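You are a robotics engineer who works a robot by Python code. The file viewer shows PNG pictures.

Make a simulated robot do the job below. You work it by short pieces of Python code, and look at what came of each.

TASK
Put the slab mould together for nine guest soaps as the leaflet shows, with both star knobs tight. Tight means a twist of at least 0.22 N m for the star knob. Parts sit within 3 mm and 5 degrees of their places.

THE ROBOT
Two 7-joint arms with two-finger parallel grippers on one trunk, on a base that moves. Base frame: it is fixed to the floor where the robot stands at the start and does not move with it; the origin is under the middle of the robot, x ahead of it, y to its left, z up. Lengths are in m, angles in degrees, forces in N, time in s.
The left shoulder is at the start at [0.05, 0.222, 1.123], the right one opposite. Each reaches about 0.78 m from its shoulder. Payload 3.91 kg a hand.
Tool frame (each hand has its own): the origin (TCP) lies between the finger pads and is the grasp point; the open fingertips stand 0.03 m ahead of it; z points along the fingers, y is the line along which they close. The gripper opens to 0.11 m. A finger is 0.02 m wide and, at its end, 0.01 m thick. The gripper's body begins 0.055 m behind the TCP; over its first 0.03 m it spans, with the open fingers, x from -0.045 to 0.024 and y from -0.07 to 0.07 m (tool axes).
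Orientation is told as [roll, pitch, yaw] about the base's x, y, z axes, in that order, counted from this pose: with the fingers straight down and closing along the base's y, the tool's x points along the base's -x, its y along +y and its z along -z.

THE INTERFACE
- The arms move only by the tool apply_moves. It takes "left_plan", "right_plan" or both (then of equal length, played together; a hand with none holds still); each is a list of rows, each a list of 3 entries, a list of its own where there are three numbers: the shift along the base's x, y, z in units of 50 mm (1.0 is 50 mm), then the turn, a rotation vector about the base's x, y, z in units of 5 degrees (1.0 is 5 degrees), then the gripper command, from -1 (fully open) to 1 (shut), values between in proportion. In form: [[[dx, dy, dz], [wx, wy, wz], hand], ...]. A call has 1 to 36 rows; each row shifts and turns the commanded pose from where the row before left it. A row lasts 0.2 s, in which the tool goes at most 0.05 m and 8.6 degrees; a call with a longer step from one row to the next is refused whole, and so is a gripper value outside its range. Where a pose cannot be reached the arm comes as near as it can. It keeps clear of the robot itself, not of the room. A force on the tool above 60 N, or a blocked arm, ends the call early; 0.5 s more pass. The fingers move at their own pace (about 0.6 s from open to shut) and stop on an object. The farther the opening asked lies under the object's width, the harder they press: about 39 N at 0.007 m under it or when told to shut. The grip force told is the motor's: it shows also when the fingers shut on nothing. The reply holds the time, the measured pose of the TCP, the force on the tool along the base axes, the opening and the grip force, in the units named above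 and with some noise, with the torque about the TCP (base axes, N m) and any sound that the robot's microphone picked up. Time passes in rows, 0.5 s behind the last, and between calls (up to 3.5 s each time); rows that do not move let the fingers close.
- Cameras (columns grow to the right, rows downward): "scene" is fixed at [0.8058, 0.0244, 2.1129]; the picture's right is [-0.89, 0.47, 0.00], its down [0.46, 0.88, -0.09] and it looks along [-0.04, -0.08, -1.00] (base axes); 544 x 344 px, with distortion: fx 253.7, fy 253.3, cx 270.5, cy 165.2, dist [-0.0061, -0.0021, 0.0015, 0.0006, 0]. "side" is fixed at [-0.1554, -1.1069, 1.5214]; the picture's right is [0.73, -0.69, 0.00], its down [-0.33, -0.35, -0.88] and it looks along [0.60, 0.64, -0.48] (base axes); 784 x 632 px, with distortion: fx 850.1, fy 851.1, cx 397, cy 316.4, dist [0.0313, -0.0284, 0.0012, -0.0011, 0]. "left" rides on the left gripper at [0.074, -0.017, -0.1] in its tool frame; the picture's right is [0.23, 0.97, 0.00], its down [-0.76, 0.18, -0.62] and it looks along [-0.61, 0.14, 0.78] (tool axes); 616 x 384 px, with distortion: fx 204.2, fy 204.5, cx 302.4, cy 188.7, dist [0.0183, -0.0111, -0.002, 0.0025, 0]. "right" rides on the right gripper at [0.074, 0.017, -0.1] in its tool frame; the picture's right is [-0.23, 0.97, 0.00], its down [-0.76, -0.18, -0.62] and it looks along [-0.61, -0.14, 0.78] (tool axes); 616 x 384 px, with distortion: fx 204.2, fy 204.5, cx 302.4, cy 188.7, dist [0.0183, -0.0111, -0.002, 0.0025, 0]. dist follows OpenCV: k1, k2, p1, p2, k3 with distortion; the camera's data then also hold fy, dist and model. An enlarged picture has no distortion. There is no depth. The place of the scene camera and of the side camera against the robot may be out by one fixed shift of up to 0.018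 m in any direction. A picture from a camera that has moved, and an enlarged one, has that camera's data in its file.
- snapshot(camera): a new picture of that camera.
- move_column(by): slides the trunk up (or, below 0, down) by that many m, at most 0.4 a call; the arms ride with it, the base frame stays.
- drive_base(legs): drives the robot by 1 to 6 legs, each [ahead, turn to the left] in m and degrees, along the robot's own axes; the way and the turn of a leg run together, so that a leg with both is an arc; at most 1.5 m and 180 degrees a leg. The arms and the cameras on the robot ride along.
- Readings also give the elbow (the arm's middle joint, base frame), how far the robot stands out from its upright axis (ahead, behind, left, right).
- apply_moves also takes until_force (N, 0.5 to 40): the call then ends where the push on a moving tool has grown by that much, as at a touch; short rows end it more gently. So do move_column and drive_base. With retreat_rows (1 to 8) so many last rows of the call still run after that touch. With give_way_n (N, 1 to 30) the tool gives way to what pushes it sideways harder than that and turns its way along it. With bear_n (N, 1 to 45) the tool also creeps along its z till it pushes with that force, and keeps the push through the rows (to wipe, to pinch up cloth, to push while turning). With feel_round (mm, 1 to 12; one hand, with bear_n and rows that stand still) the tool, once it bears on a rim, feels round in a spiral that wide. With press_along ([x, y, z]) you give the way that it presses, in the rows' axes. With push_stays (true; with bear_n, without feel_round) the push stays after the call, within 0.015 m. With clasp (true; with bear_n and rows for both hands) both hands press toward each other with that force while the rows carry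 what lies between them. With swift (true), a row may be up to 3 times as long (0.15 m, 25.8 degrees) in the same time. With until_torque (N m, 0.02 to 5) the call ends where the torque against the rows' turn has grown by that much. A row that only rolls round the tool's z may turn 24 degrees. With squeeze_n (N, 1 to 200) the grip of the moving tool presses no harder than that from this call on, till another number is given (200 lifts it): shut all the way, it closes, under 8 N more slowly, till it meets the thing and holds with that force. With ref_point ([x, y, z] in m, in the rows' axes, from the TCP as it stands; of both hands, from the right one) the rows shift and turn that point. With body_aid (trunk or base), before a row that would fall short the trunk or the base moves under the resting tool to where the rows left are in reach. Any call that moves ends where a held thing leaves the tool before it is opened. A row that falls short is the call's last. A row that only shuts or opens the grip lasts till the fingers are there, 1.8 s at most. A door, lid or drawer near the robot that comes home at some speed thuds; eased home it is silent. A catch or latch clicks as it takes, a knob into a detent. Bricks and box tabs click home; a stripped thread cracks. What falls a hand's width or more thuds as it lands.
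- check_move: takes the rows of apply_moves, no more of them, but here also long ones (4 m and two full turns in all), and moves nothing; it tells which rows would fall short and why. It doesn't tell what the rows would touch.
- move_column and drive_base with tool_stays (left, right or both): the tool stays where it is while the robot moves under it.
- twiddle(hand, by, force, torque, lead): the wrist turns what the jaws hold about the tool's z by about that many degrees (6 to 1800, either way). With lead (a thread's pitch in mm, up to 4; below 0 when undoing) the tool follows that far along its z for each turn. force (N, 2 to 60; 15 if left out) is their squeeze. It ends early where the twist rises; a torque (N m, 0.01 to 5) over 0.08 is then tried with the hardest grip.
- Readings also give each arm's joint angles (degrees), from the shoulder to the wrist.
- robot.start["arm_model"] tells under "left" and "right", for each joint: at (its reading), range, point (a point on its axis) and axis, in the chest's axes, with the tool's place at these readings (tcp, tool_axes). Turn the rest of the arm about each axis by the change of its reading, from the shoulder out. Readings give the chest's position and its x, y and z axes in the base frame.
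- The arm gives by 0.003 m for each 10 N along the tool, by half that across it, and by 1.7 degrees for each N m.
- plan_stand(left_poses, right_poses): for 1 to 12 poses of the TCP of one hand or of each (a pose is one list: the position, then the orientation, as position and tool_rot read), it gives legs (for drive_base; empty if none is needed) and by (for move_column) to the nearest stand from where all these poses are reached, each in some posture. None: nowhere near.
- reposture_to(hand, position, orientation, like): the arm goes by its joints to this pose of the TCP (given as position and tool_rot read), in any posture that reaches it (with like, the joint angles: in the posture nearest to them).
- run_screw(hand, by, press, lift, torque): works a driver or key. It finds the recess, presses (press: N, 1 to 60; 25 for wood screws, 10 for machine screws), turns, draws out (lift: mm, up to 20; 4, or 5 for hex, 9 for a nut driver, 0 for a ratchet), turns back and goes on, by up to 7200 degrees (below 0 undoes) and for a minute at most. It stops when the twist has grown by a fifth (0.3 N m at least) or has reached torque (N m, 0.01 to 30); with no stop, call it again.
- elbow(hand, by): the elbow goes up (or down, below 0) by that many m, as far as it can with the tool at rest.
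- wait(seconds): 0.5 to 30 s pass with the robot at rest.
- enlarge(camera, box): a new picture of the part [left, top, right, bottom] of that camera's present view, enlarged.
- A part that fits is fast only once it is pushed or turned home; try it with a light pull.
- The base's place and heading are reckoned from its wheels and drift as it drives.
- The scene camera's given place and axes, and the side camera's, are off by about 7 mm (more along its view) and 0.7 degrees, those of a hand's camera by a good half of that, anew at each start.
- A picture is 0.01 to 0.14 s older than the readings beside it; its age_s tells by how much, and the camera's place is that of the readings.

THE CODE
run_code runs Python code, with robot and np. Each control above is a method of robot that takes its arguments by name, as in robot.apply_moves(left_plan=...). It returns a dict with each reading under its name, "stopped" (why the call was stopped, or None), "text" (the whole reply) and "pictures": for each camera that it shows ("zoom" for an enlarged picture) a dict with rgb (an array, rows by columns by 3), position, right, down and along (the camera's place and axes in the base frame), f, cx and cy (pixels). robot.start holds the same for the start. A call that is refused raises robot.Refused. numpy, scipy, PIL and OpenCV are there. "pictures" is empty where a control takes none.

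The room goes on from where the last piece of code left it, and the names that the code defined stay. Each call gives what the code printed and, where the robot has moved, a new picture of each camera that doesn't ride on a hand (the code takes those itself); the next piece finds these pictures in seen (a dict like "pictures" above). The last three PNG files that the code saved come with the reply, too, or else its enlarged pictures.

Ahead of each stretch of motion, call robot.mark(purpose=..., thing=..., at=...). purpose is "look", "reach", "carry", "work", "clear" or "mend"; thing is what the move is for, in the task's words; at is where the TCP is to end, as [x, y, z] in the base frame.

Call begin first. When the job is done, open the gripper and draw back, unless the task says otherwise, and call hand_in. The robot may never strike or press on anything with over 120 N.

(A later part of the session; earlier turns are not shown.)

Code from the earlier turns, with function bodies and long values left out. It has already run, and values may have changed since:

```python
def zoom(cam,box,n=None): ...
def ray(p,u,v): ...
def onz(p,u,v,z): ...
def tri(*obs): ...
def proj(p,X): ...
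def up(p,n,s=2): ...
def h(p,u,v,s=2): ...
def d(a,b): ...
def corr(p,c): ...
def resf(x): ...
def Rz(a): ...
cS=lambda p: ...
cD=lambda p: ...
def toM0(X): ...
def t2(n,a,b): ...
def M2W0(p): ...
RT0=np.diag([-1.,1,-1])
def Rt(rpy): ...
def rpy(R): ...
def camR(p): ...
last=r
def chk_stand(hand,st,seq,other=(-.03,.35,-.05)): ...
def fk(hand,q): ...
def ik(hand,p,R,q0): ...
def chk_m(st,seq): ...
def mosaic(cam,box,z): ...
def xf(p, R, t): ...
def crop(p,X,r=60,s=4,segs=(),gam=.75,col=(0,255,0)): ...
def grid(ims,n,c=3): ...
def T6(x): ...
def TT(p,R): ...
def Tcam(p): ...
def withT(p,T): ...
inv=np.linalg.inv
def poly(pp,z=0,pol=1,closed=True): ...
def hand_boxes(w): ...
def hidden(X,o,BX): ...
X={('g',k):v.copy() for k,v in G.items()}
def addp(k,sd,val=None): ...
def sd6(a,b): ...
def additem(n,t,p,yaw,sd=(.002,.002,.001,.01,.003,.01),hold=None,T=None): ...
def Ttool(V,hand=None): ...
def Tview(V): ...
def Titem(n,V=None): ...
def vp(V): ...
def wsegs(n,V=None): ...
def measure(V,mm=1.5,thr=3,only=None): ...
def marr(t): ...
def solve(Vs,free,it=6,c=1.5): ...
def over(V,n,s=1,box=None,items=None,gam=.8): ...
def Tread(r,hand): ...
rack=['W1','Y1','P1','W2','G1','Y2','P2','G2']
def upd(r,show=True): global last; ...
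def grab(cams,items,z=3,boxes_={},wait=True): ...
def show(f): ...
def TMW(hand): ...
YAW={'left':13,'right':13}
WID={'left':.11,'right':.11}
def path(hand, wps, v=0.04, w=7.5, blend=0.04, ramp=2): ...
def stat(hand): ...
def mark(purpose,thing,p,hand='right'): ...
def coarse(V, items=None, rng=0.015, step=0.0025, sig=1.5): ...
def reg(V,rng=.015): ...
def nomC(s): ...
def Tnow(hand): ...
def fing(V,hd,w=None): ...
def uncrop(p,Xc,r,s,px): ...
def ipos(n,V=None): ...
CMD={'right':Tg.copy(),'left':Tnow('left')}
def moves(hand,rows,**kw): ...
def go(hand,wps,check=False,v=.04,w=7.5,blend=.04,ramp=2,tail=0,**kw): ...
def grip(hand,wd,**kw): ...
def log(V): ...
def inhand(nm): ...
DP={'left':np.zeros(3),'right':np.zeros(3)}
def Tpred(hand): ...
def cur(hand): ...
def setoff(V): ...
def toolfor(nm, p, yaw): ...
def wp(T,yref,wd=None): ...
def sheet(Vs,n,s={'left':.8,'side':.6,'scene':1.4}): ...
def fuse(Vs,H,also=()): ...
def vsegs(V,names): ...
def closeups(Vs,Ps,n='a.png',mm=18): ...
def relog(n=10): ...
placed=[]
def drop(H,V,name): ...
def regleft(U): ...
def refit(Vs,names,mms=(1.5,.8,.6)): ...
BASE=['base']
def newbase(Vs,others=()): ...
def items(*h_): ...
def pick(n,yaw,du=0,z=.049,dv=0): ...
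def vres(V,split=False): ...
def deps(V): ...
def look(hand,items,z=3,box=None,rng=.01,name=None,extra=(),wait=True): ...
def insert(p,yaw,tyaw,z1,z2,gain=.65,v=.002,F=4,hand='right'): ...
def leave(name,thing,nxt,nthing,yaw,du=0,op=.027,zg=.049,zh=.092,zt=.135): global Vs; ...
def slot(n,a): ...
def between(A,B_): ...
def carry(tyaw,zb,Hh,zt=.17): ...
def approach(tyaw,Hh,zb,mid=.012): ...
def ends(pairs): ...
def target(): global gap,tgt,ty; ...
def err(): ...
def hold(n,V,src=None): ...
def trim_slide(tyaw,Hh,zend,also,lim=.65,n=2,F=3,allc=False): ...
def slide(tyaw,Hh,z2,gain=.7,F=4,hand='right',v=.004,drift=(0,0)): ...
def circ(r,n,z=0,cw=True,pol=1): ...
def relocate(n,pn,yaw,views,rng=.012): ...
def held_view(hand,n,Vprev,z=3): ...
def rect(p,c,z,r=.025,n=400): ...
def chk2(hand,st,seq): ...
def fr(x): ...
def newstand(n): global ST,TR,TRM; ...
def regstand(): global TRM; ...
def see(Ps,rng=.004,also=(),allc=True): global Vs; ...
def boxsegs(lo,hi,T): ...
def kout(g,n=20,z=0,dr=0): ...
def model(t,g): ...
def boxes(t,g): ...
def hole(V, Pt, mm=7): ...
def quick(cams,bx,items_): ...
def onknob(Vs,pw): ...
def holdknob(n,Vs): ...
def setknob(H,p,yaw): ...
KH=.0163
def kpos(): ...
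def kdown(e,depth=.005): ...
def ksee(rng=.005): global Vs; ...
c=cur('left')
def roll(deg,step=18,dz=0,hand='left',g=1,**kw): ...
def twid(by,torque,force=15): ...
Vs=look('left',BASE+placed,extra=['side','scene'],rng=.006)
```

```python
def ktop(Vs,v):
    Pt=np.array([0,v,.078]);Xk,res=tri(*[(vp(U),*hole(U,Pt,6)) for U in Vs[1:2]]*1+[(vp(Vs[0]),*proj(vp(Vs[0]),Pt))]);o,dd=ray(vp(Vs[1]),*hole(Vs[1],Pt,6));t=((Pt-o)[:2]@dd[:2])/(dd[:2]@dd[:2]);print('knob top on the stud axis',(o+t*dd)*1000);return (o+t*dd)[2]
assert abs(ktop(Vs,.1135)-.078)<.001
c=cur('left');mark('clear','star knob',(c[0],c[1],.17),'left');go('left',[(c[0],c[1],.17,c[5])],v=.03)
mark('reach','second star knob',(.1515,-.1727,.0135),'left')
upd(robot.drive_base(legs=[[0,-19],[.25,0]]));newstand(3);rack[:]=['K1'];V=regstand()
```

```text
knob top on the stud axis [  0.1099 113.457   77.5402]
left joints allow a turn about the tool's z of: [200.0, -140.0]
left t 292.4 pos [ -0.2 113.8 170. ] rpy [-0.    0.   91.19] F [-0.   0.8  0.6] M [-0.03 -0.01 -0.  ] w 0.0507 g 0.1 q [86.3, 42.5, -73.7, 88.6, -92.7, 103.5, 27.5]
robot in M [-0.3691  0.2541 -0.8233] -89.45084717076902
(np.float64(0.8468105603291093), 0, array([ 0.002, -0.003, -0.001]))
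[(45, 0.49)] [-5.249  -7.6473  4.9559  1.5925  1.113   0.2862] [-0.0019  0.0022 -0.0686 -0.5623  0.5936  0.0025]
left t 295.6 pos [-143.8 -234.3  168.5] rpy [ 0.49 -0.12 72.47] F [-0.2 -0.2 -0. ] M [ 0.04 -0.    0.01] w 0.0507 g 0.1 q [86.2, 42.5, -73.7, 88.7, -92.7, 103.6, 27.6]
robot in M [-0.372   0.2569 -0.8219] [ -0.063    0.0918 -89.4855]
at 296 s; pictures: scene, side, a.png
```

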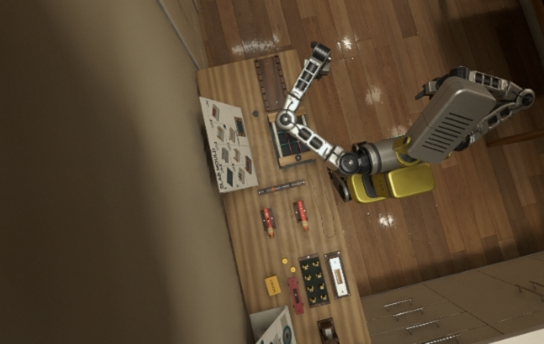

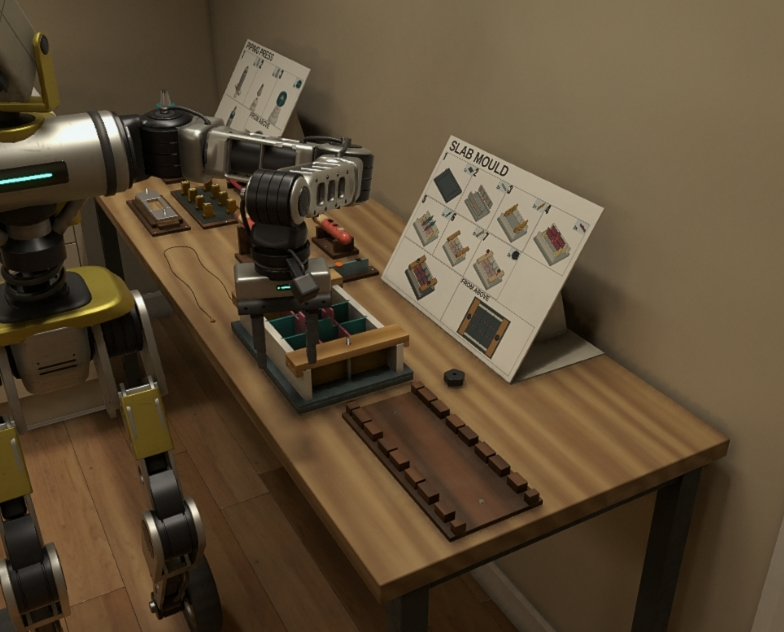

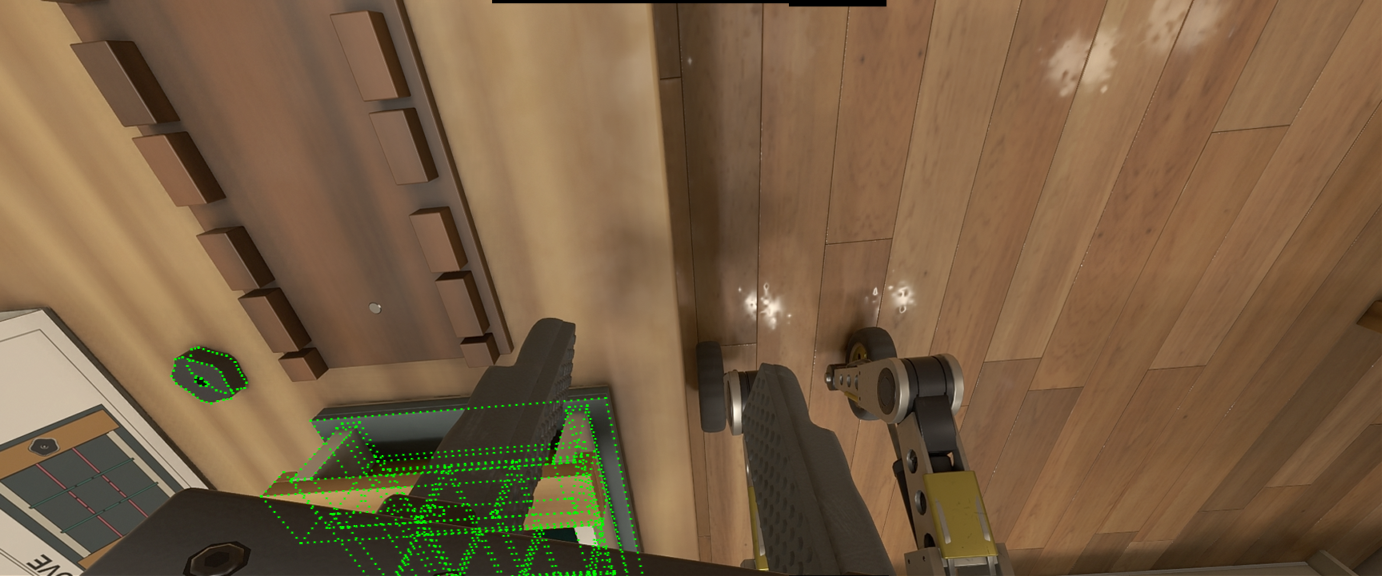

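```python
pw=Titem('K1')[:3,3];pw[2]=-.0043;X[('i','K1')][2]=-.0003
go('left',[(.11,-.19,.14,112),(pw[0],pw[1],.10,117),(pw[0],pw[1],.055,117)],v=.035,blend=[.05,.02])
V=look('left',items(),rng=.008,name='b.png');q=onz(vp(V),*hole(V,pw),pw[2]);print((q-pw)*1000)
assert np.linalg.norm(q-pw)<.003
go('left',[(q[0],q[1],.04,117),(q[0],q[1],.0132,117)],v=.012,ramp=1,blend=.005)
Vs=quick(['left','side'],{'left':[220,80,400,240],'side':[390,310,520,415]},['K1']);onknob(Vs,pw)
```

```text
left joints allow a turn about the tool's z of: [200.0, -140.0]
left t 298.5 pos [ 151.5 -172.7   55. ] rpy [  0.2  -0.  117. ] F [-0.6  0.6 -0.7] M [-0.02 -0.05  0.02] w 0.0507 g 0.0 q [68.8, 74.2, -73.4, 76.0, -94.7, 84.7, 27.8]
reg [ 2.7 -0.7  2. ] 0.85 [(15, 0.59)] F [-0.29  0.03  0.03]
[ 149.6 -173.3   55. ] [ -0.     0.17 116.86] cmd [-1.7  0.9  2.5] [-0.32 -0.28 -0.18] read [-2.6 -1.3  3.2] [-0.11  0.04 -0.25] cam [-0.  -1.2  2.9] [-0.03  0.01 -0.05]
[ 0.2139 -0.8508  0.    ]
left joints allow a turn about the tool's z of: [190.0, -140.0]
left t 300.3 pos [ 151.8 -173.6   13.2] rpy [  0.   0. 117.] F [ 0.5 -0.3  0.2] M [-0.03 -0.02 -0.03] w 0.0507 g 0.0 q [64.5, 72.1, -74.7, 72.1, -94.2, 79.1, 25.9]
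shift [ 0.6127  0.4972 -0.    ] hand-knob [ 0.8266 -0.3537 17.5   ]
at 301 s; pictures: scene, side, b.png, a.png
```

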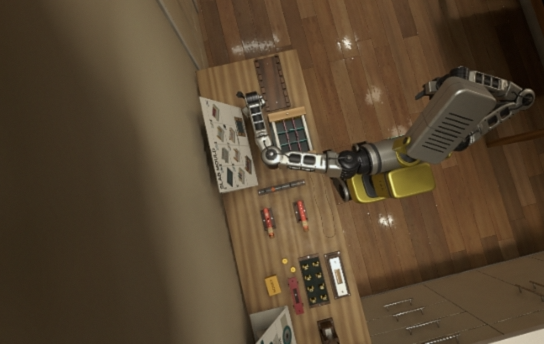

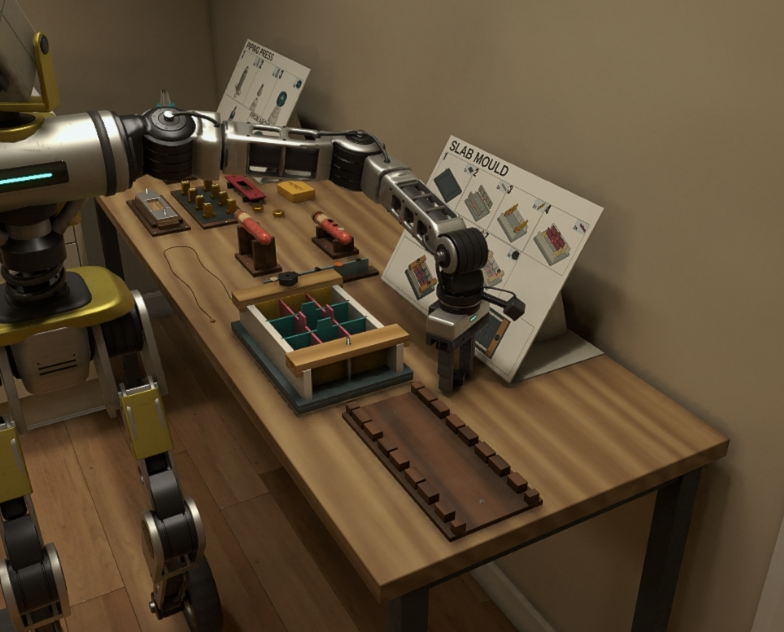

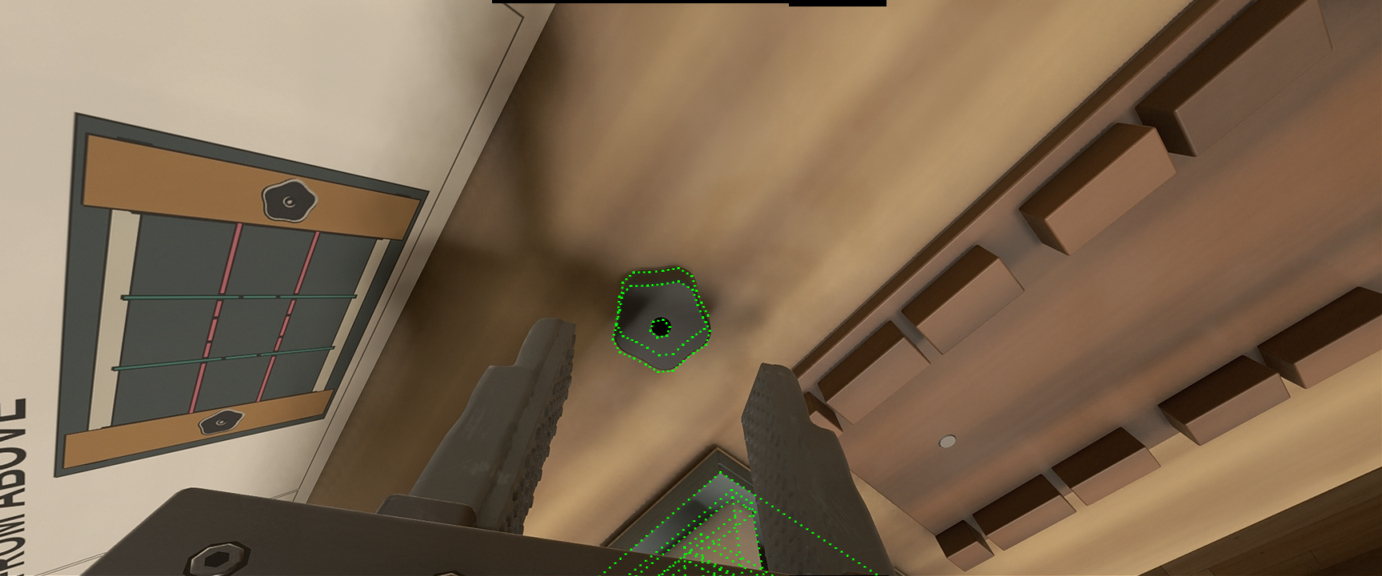

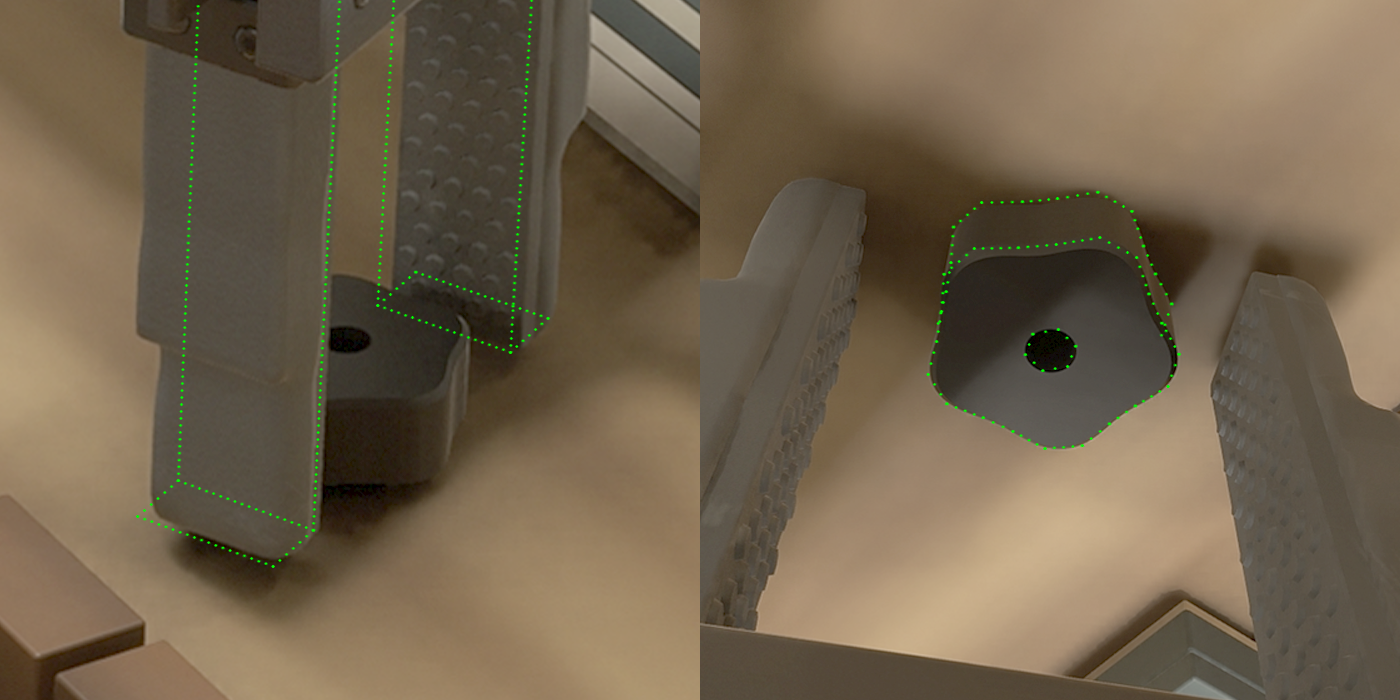

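```python
c=cur('left');dv_=Rz(117)@[.0011,0,0];DP['left']+=np.array([.0003,-.0005,.001]);c=cur('left')
rows,_=path('left',[(c[0]+dv_[0],c[1]+dv_[1],c[2]-.0005,117)],ramp=0);moves('left',rows+[[[0,0,0],[0,0,0],1]]);WID['left']=0;stat('left')
Vs=quick(['left','side'],{'left':[220,80,400,240],'side':[390,310,520,415]},[]);rack[:]=[]
H=holdknob('K1',Vs)
```

```text
left joints allow a turn about the tool's z of: [200.0, -140.0]
left t 302.0 pos [ 152.2 -172.6   13.7] rpy [  0.   0. 117.] F [-0.4 -1.2 -0.3] M [-0.01  0.02  0.01] w 0.0326 g 39.2 q [64.4, 72.5, -74.7, 73.1, -94.7, 78.9, 27.0]
[(10, 0.28), (1, 0.49)] [ 153.72 -173.85   -3.55    0.59    0.49  -12.02] in tool [  -1.82   -0.81  -17.25    0.63    0.49 -129.31]
at 303 s; pictures: scene, side, a.png
```

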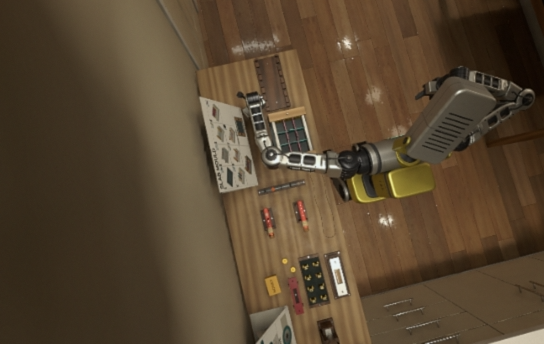

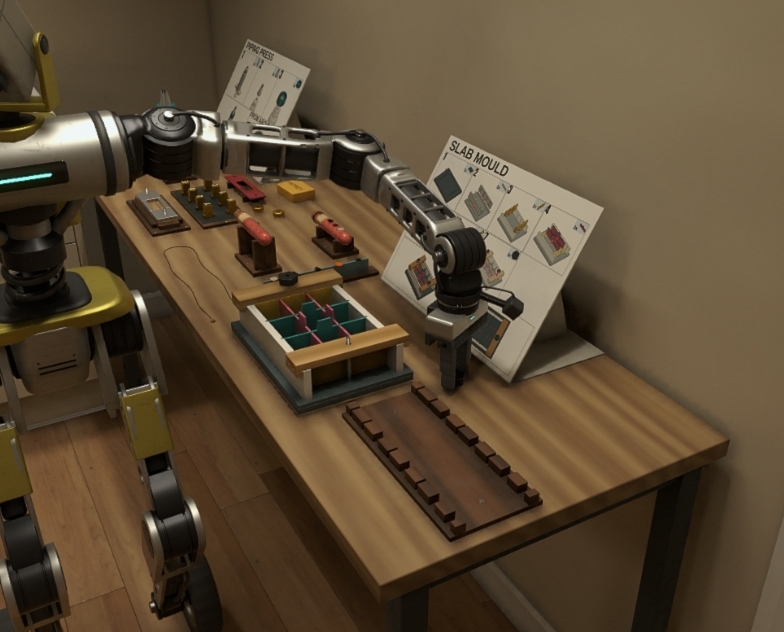

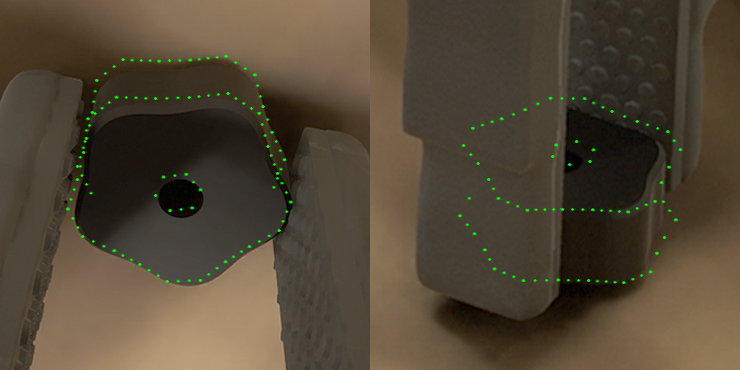

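```python
setknob(H,[0,-.0002,-.018],-127);tgt=np.array([0,-.1135,.074]);Ps=[(0,-.1135,.085)]
mark('carry','second star knob',(0,-.1135,.1),'left');c=cur('left')
go('left',[(c[0]-.004,c[1],.15,125),(0,-.1135,.15,220),(0,-.1135,.074+KH+.018+.009,220)],v=.035,w=8.4,blend=[.04,.02],ramp=1)
e=ksee(.008)
def kfix():
    Pt=Titem(H,Vs[0])[:3,3];Xk,res=tri(*[(vp(U),*hole(U,Pt,6)) for U in Vs[:2]]);t=(TT([0,0,0],RT0)@inv(Ttool(Vs[0]))@np.r_[Xk,1])[:3];print('bore',Xk*1000,res*1000,'in tool',t*1000);return t
t=kfix()
```

```text
left joints allow a turn about the tool's z of: [330.0, 0.0]
left t 306.3 pos [  -0.  -113.5  117.3] rpy [ -0.02  -0.24 220.  ] F [-0.5 -0.8 -0.6] M [ 0.01  0.   -0.01] w 0.0326 g 39.2 q [72.0, 79.2, -69.1, 114.0, -91.9, 94.2, 164.1]
reg [0.7 1.3 0.7] 0.94 [(115, 0.96)] side base res 0.85; scene base res 1.1; F [ 0.3   0.04 -0.01]
[  -1.5 -114.7  116.7] [   0.22    0.31 -139.7 ] cmd [-2.2 -0.3  3. ] [ 0.03 -0.53  0.02] read [-0.9 -1.8  1.9] [ 0.17 -0.25 -0.12] cam [ 0.2 -2.2  1.7] [ 0.1  -0.42 -0.02]
knob [  -1.48 -114.54   98.74   -0.38   -0.02   93.3 ] seen bore - model [0.39 0.26 0.  ] foot - stud [-1.37 -1.03  8.44]
bore [  -1.2171 -114.6167   98.1486] [0.1158 0.1158] in tool [ -0.1494   0.027  -18.5955]
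at 307 s; pictures: scene, side, a.png
```

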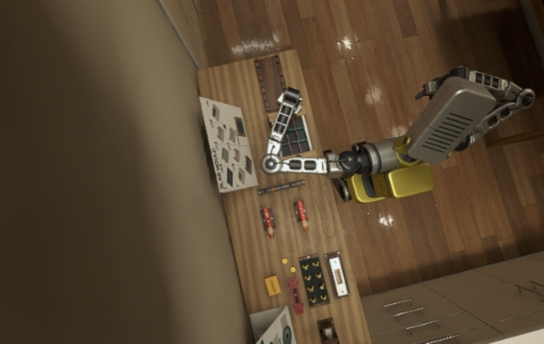

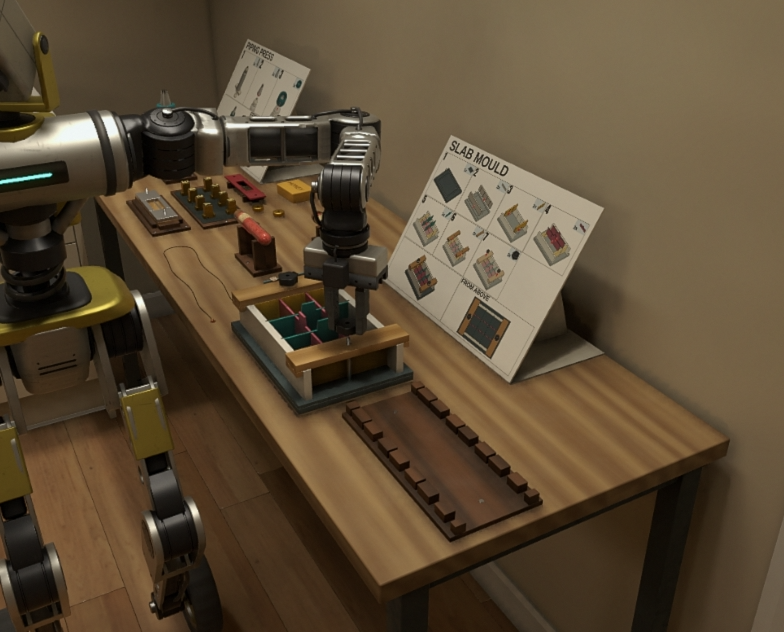

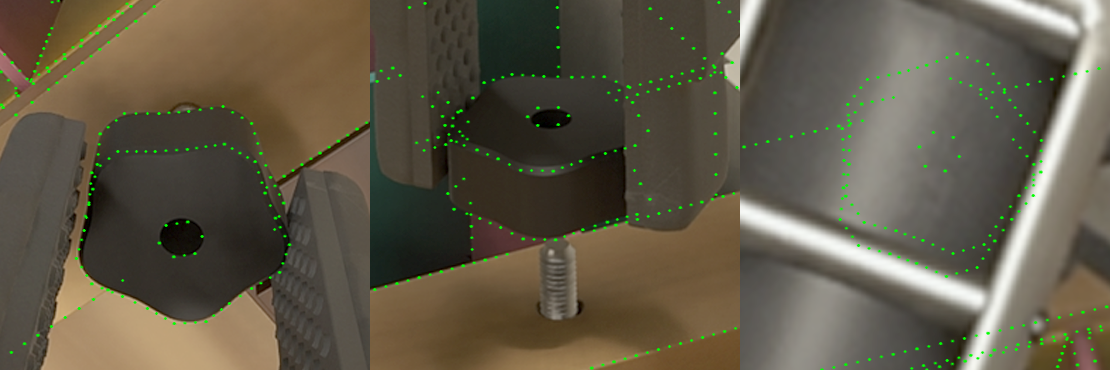

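```python
newbase(Vs[1:2],['Br','Bl']);assert np.abs(ipos(BASE[0])[[0,1,5]]).max()<.4
setknob(H,t,-127);e=kpos();kdown(e,.0095);e=ksee()
```

```text
[(53, 0.39)]
   base85 [-0.11 -0.14  0.01 -0.   -0.    0.04] sd [0.08 0.12 0.01 0.01 0.01 0.68]
   Br [   0.39 -113.     61.58    0.47    0.05   -0.27] sd [0.26 0.57 0.38 2.78 1.14 1.59]
   Bl [ -0.54 112.57  61.68   0.33   0.03   0.04] sd [0.27 0.84 0.46 2.91 1.71 2.44]
knob [  -1.22 -114.62   98.15   -0.38   -0.02   93.3 ] seen bore - model [-0.1   0.05  0.  ] foot - stud [-1.11 -1.11  7.85]
STOPPED: stopped in row 9 (left hand): the force on the tool changed by as much as was asked; the commanded pose now lies on the row's line, as far along as the tool got
left joints allow a turn about the tool's z of: [330.0, 0.0]
stopped in row 9 (left hand): the force on the tool changed by as much as was asked; the commanded pose now lies on the row's line, as far along as the tool got
left t 309.3 pos [  -0.7 -111.5  100.7] rpy [  0.21   0.33 220.33] F [-1.7  1.8 -0.8] M [ 0.05  0.09 -0.05] w 0.0326 g 38.5 q [70.0, 79.6, -70.2, 113.9, -93.1, 91.4, 163.5]
reg [-0.8  1.7  0.8] 0.95 [(112, 1.11)] side base res 1.2; scene base res 0.87; F [-1.84  2.2  -0.29]
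[  -0.4 -113.6  100.4] [  -0.03    0.36 -139.83] cmd [-1.9 -2.4  2.6] [ 0.23 -0.39 -0.15] read [-1.9 -2.3  2.6] [ 0.23 -0.39 -0.15] cam [-0.5 -1.1  2. ] [ 0.09 -0.45 -0.13]
knob [  -0.19 -113.4    81.76   -0.26   -0.24   93.17] seen bore - model [-0.13  0.05  0.  ] foot - stud [-0.12  0.17 -8.54]
at 310 s; pictures: scene, side, a.png
```

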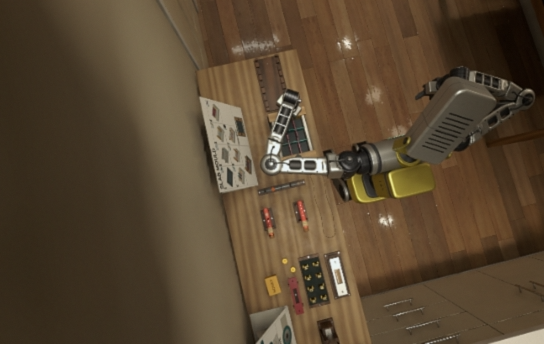

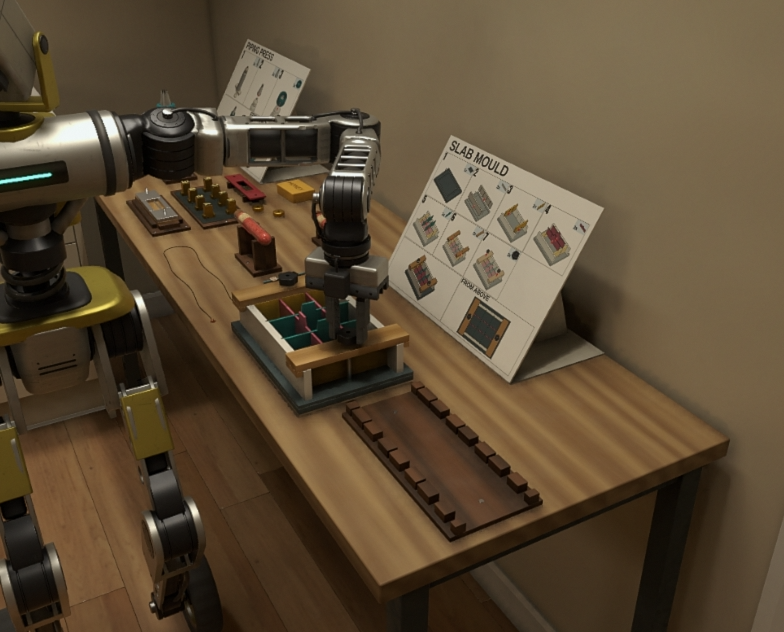

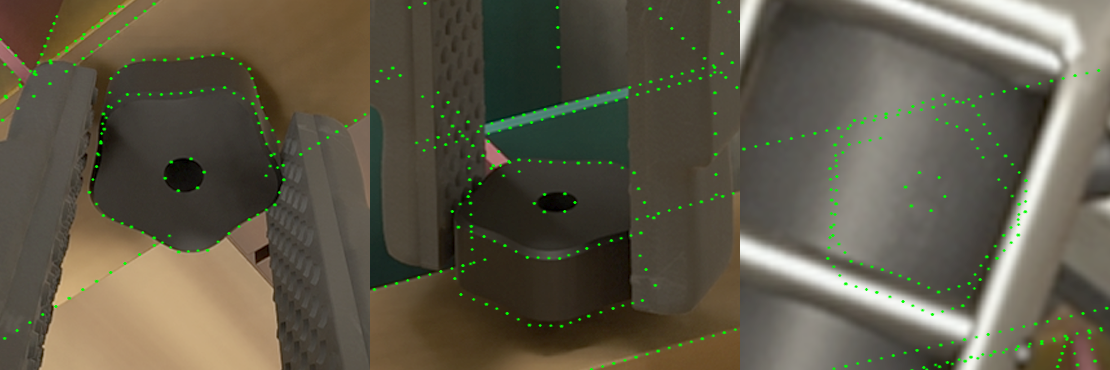

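```python
def ktop(Vs,v,z=.078):
    Pt=np.array([0,v,z]);o,dd=ray(vp(Vs[1]),*hole(Vs[1],Pt,6));t=((Pt-o)[:2]@dd[:2])/(dd[:2]@dd[:2]);print('knob top on the stud axis',(o+t*dd)*1000);return (o+t*dd)[2]
ktop(Vs,-.1135,.082)
mark('work','second star knob',(0,-.1135,.096),'left')
roll(306,bear_n=4,until_torque=.3);e=ksee(.006);ktop(Vs,-.1135,.081)
```

```text
knob top on the stud axis [   0.0947 -113.5457   81.8032]
left joints allow a turn about the tool's z of: [30.0, -310.0]
left t 313.8 pos [  -1.9 -112.9   99.7] rpy [  0.25   0.29 -85.53] F [-2.   4.1  3.8] M [0.05 0.03 0.03] w 0.0326 g 39.3 q [63.3, 79.0, -62.9, 113.8, -94.1, 92.7, -142.5]
reg [-2.   0.5  0.5] 0.97 [(86, 0.82)] side base res 1.0; scene base res 0.97; F [-2.23  3.94  3.65]
[   0.  -113.6   99.3] [ -0.07   0.23 -85.78] cmd [ 0.  -3.   2.3] [ 0.14 -0.07 -0.4 ] read [ 0.  -3.   2.3] [ 0.14 -0.07 -0.3 ] cam [-1.3 -1.4  2.2] [ 0.15 -0.1  -0.11]
knob [   0.02 -113.34   80.68   -0.14   -0.2   147.22] seen bore - model [-0.06 -0.25  0.  ] foot - stud [-0.    0.22 -9.62]
knob top on the stud axis [   0.1851 -113.5893   81.003 ]
at 314 s; pictures: scene, side, a.png
```

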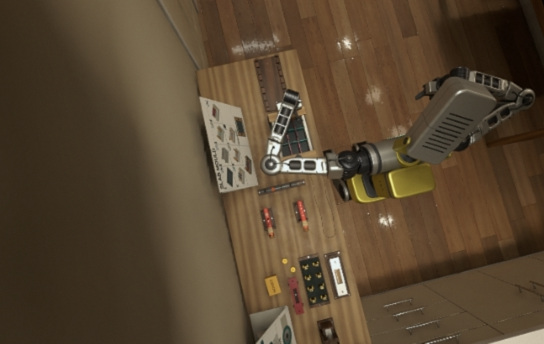

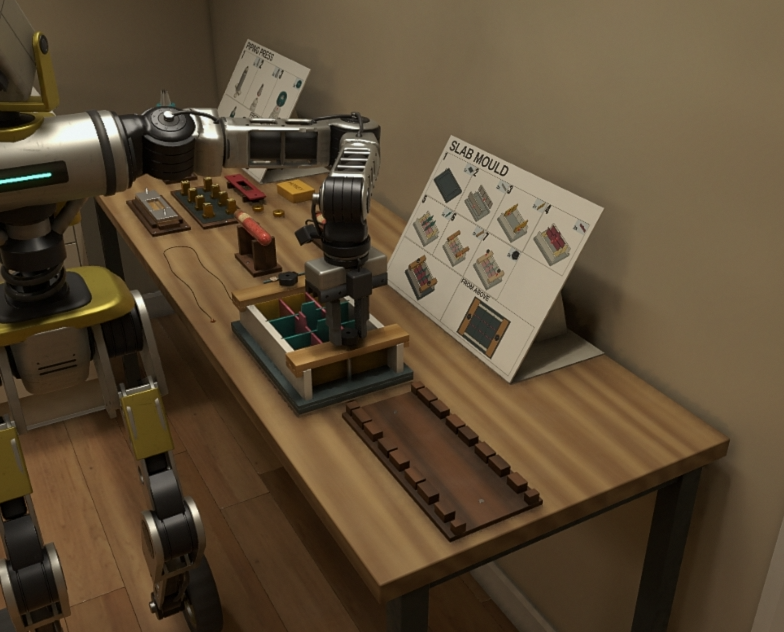

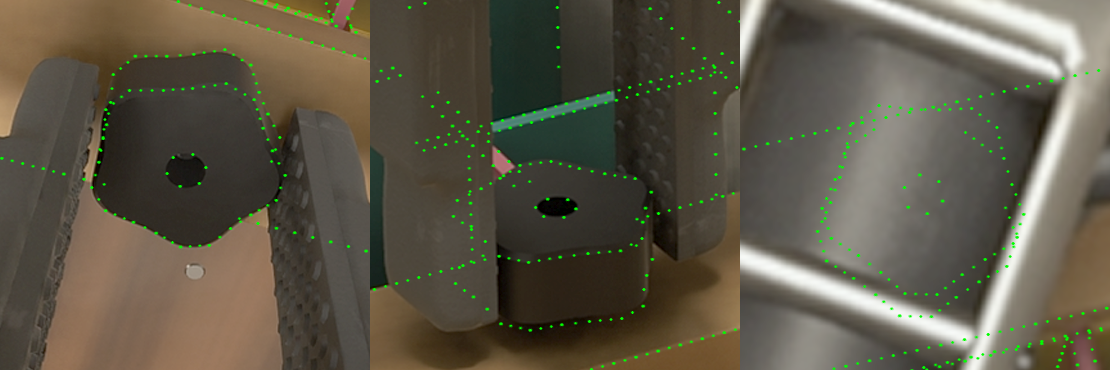

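```python
print(cur('left'))
r=twid(1700,.32)
print(cur('left'))
Vs=look('left',BASE+placed,extra=['side','scene'],rng=.006)
print(ktop(Vs,-.1135))
closeups(Vs,[(0,-.1135,.072)],mm=30)
```

```text
[  0.      -0.1136   0.0993  -0.0734   0.2339 -85.7847]
STOPPED: the twist at the wrist rose to the torque asked for
fingers rolled: 1184.0
strokes: 10
stopped: the twist at the wrist rose to the torque asked for
left t 374.1 pos [   2.2 -115.7   95.8] rpy [ 0.45  0.62 48.32] F [-0.2  0.  -0.2] M [0.   0.03 0.01] w 0.0517 g 0.2 q [39.2, 74.8, -35.5, 113.9, -98.7, 98.3, -9.3]
[ 0.0022 -0.1157  0.0958  0.4495  0.6181 48.317 ]
reg [ 2.  -2.5  1. ] 0.94 [(85, 0.48)] side base res 1.12; scene base res 0.32; F [ 0.07 -0.13 -0.18]
knob top on the stud axis [   0.2566 -113.6237   77.8013]
0.0778012797494857
at 375 s; pictures: scene, side, a.png
```

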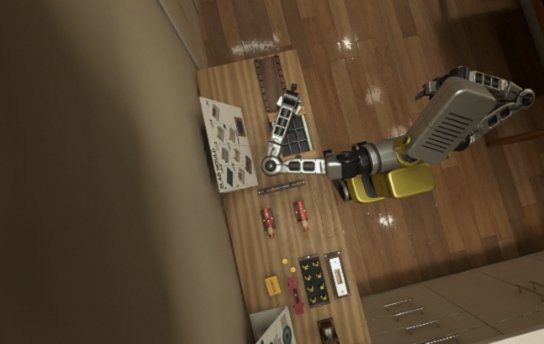

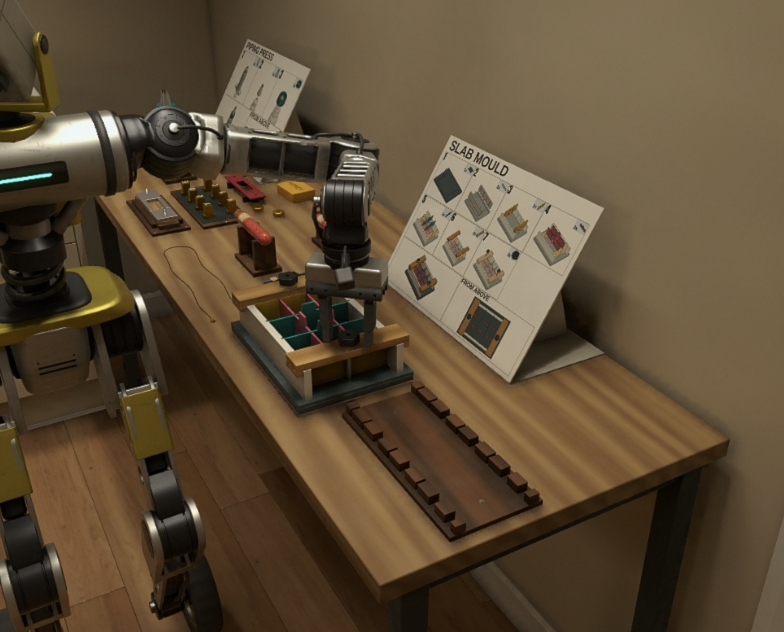

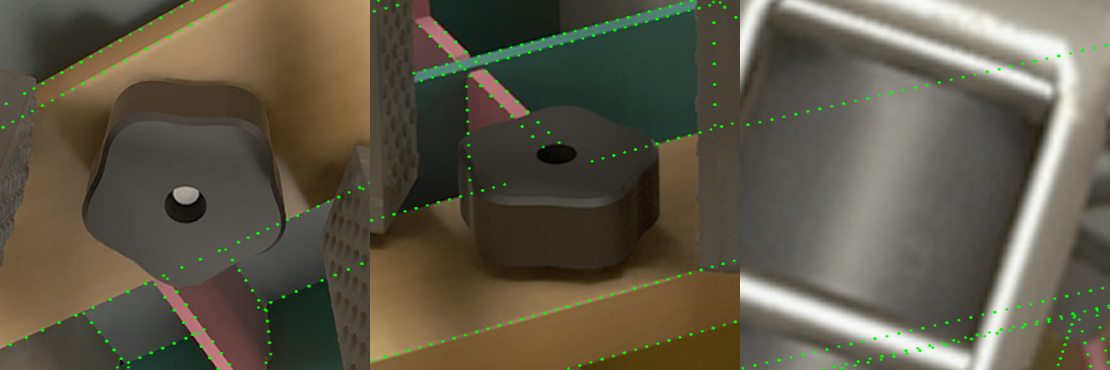

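```python
c=cur('left')
mark('clear','second star knob',(-.1,-.13,.24),'left')
go('left',[(c[0],c[1],.17,c[5]),(-.1,-.13,.24,c[5])])
stat('left')
Vs=look('left',BASE+placed,extra=['side','scene'],rng=.006)
zoom('side',[212,240,440,424],'a.png')
zoom('scene',[250,90,338,180],'b.png')
zoom('side',[380,125,615,390],'c.png')
print(placed)
```

```text
left joints allow a turn about the tool's z of: [180.0, -160.0]
left t 376.3 pos [-100. -130.  240.] rpy [-0.    0.   48.49] F [-0.2  0.3 -0.2] M [ 0.   -0.02 -0.  ] w 0.0517 g 0.1 q [87.4, 58.6, -61.5, 111.4, -81.1, 115.2, 12.7]
left t 376.3 pos [-100. -130.  240.] rpy [-0.    0.   48.49] F [-0.2  0.3 -0.2] M [ 0.   -0.02 -0.  ] w 0.0517 g 0.1 q [87.4, 58.6, -61.5, 111.4, -81.1, 115.2, 12.7]
reg [-1.   0.5  2.5] 0.93 [(132, 0.32)] side base res 1.05; scene base res 0.82; F [-0.12  0.07  0.11]
['Wn', 'Wf', 'Yl', 'Yr', 'Pf', 'Pn', 'Gl', 'Gr', 'Br', 'Bl']
at 377 s; pictures: scene, side, a.png, b.png, c.png
```

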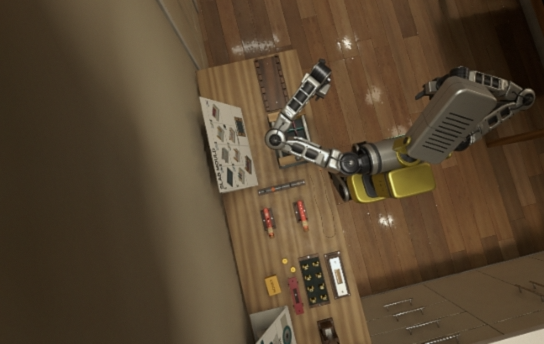

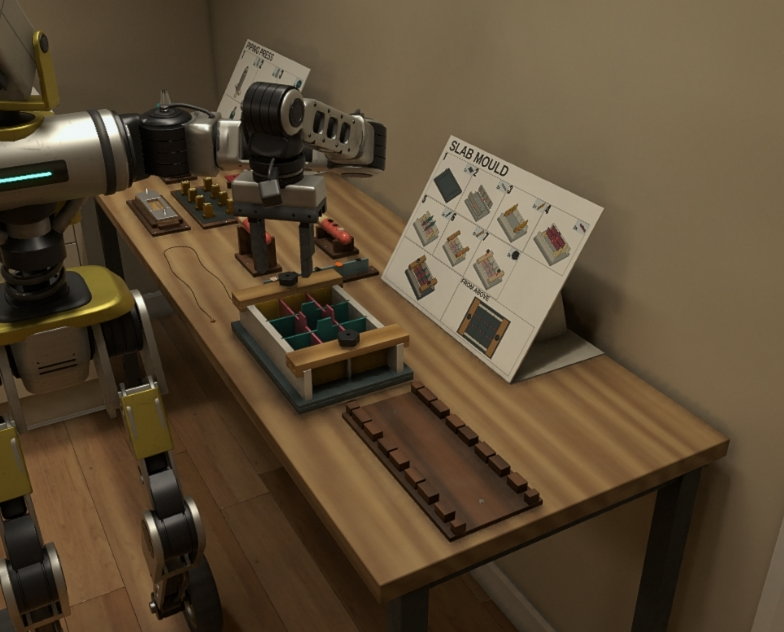

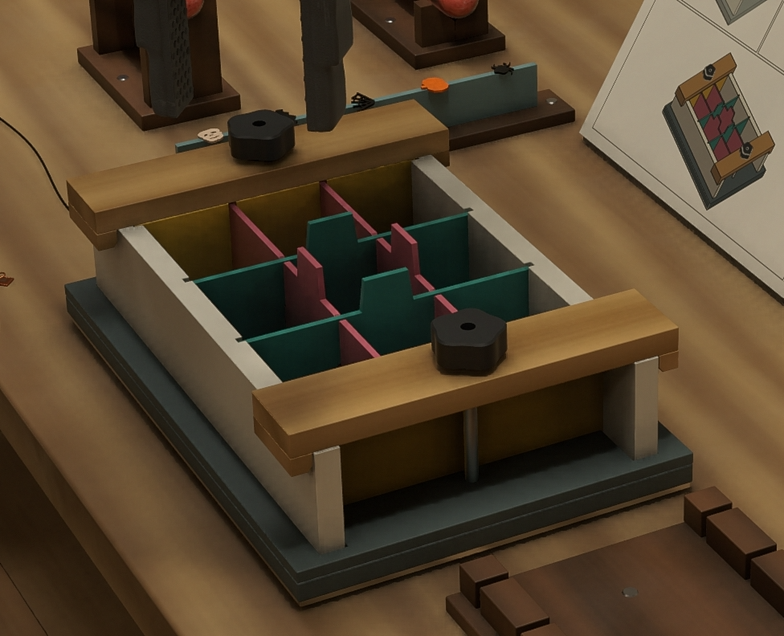

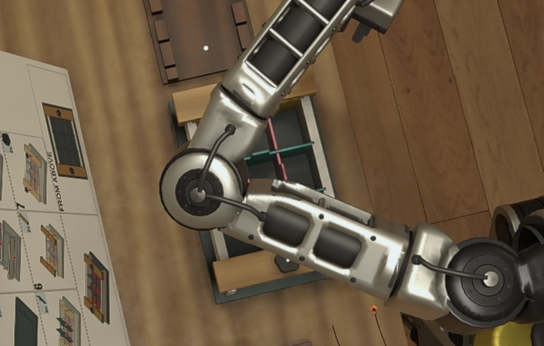

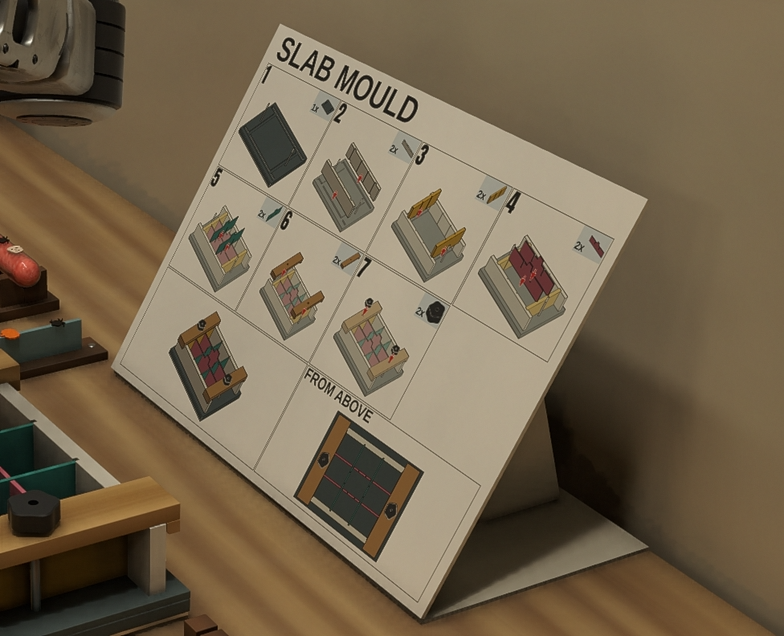

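```python
try:
    newbase(Vs[1:],placed)
except Exception as e:
    print('err',e)
for n in BASE+placed: print(n,ipos(n))
for v in (.1135,-.1135):
    try: print(ktop(Vs,v))
    except Exception as e: print('err',e)
closeups(Vs,[(0,.1135,.072),(0,-.1135,.072)],mm=30)
from PIL import Image
Image.fromarray(robot.snapshot(camera='left')['pictures']['left']['rgb']).resize((1232,768)).save('b.png')
stat('right')
```

```text
[(203, 0.28), (78, 0.52)]
   base89 [-0.05 -0.13  0.01 -0.   -0.    0.14] sd [0.07 0.1  0.01 0.01 0.01 0.62]
   Wn [-76.36  -0.46  49.96   0.18   0.07 -89.93] sd [0.15 0.05 0.08 1.64 0.53 0.38]
   Wf [76.26 -0.61 49.78  0.17 -0.05 90.11] sd [0.15 0.07 0.08 2.33 0.52 0.61]
   Yl [ -1.18  97.62  49.79   0.47  -0.03 179.98] sd [0.1  0.14 0.08 4.84 0.89 1.97]
   Yr [ -0.15 -98.57  49.7   -0.09   0.03  -0.18] sd [ 1.    0.38  0.97 10.    2.99  4.62]
   Pf [ 23.34  -0.79  48.29   0.13   0.02 -89.9 ] sd [0.54 0.24 0.32 3.49 2.02 1.55]
   Pn [-24.28  -1.04  48.37   0.05   0.02 -89.9 ] sd [0.25 0.09 0.14 2.78 1.93 1.32]
   Gl [-0.   30.79 47.94  0.13  0.05 -0.03] sd [0.18 0.32 0.19 5.46 2.06 3.52]
   Gr [ -0.94 -31.13  47.93   0.06   0.03  -0.07] sd [1.   0.13 0.08 3.81 1.71 2.71]
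   Br [   0.42 -113.53   61.78    0.58    0.04   -0.23] sd [0.08 0.15 0.1  2.72 0.9  1.35]
   Bl [ -0.46 112.52  61.63   0.27   0.02   0.08] sd [0.07 0.15 0.09 2.82 0.9  1.49]
base89 [-0.05 -0.13  0.01 -0.   -0.    0.14]
Wn [-76.36  -0.46  49.96   0.18   0.07 -89.93]
Wf [76.26 -0.61 49.78  0.17 -0.05 90.11]
Yl [ -1.18  97.62  49.79   0.47  -0.03 179.98]
Yr [ -0.15 -98.57  49.7   -0.09   0.03  -0.18]
Pf [ 23.34  -0.79  48.29   0.13   0.02 -89.9 ]
Pn [-24.28  -1.04  48.37   0.05   0.02 -89.9 ]
Gl [-0.   30.79 47.94  0.13  0.05 -0.03]
Gr [ -0.94 -31.13  47.93   0.06   0.03  -0.07]
Br [   0.42 -113.53   61.78    0.58    0.04   -0.23]
Bl [ -0.46 112.52  61.63   0.27   0.02   0.08]
knob top on the stud axis [  0.1808 113.4292  77.5023]
0.07750230694213056
knob top on the stud axis [   0.2799 -113.635    77.8441]
0.07784414283131103
right t 376.8 pos [-617.6  -15.4  193.4] rpy [   0.51    0.75 -102.71] F [-0.4  0.2  0.1] M [-0.04 -0.    0.03] w 0.0548 g 0.1 q [103.9, 74.2, -82.4, 139.6, -70.6, 100.2, -99.2]
at 377 s; pictures: a.png, b.png
```

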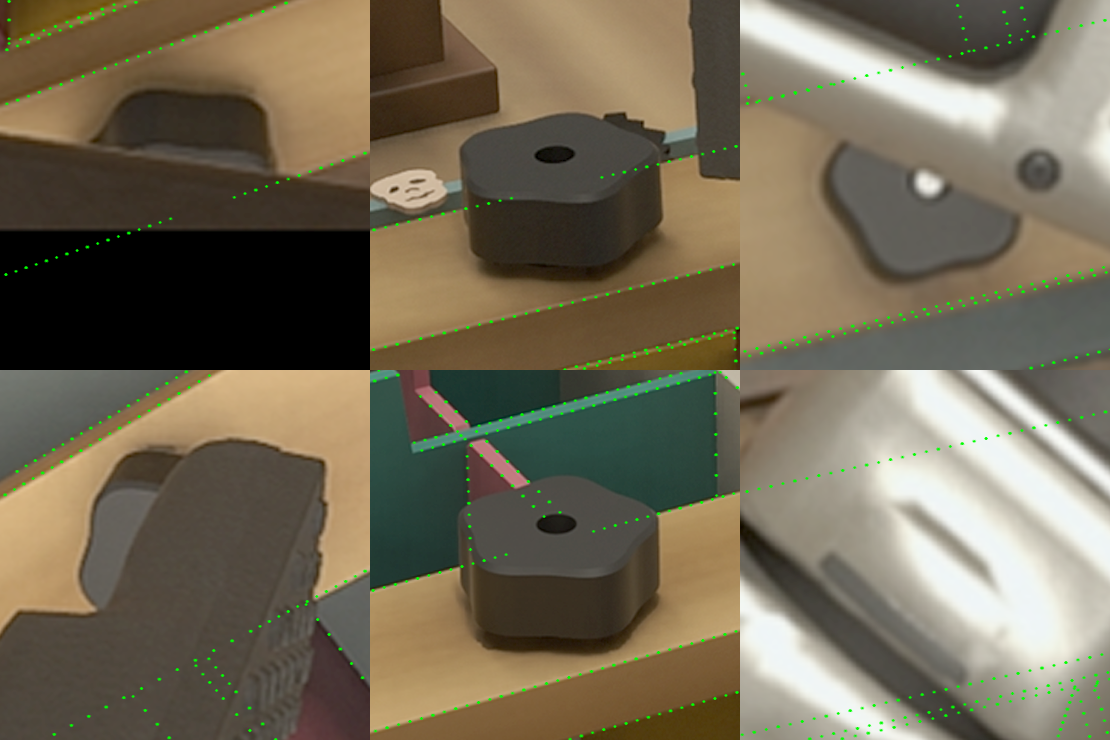

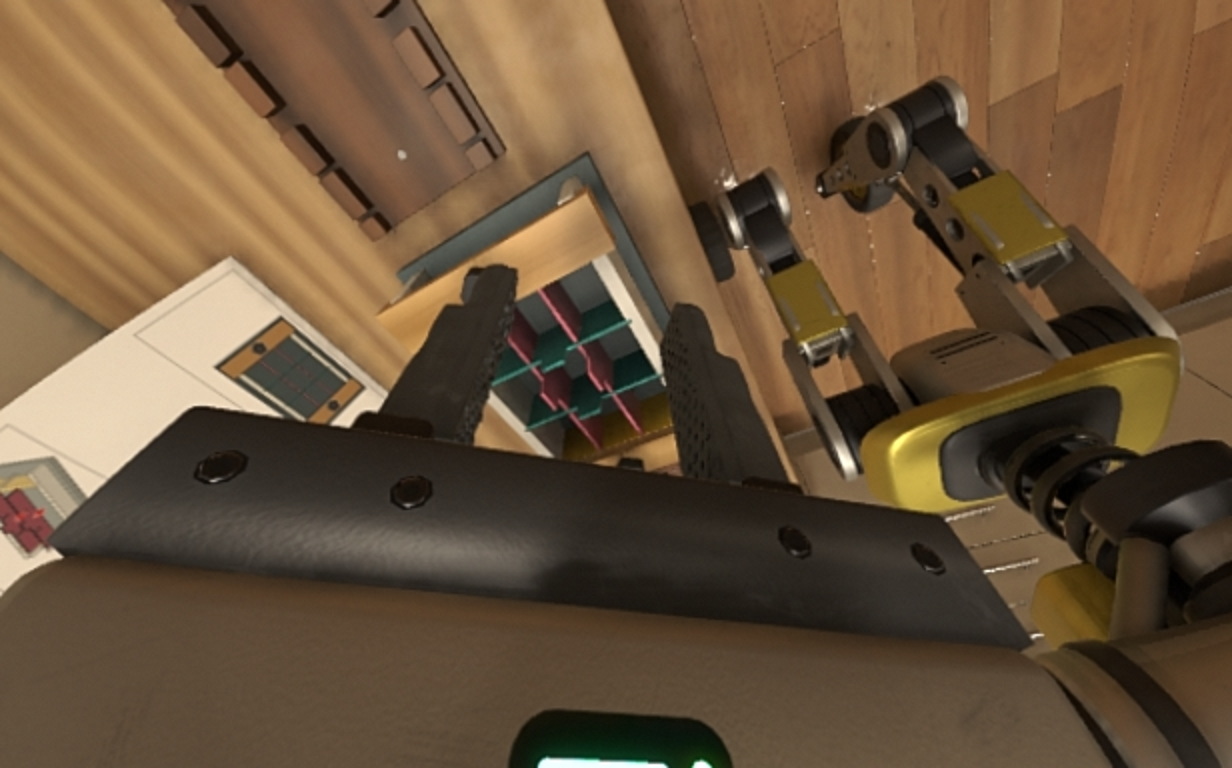

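Request:
hand_in()

```text
Handed in.
```

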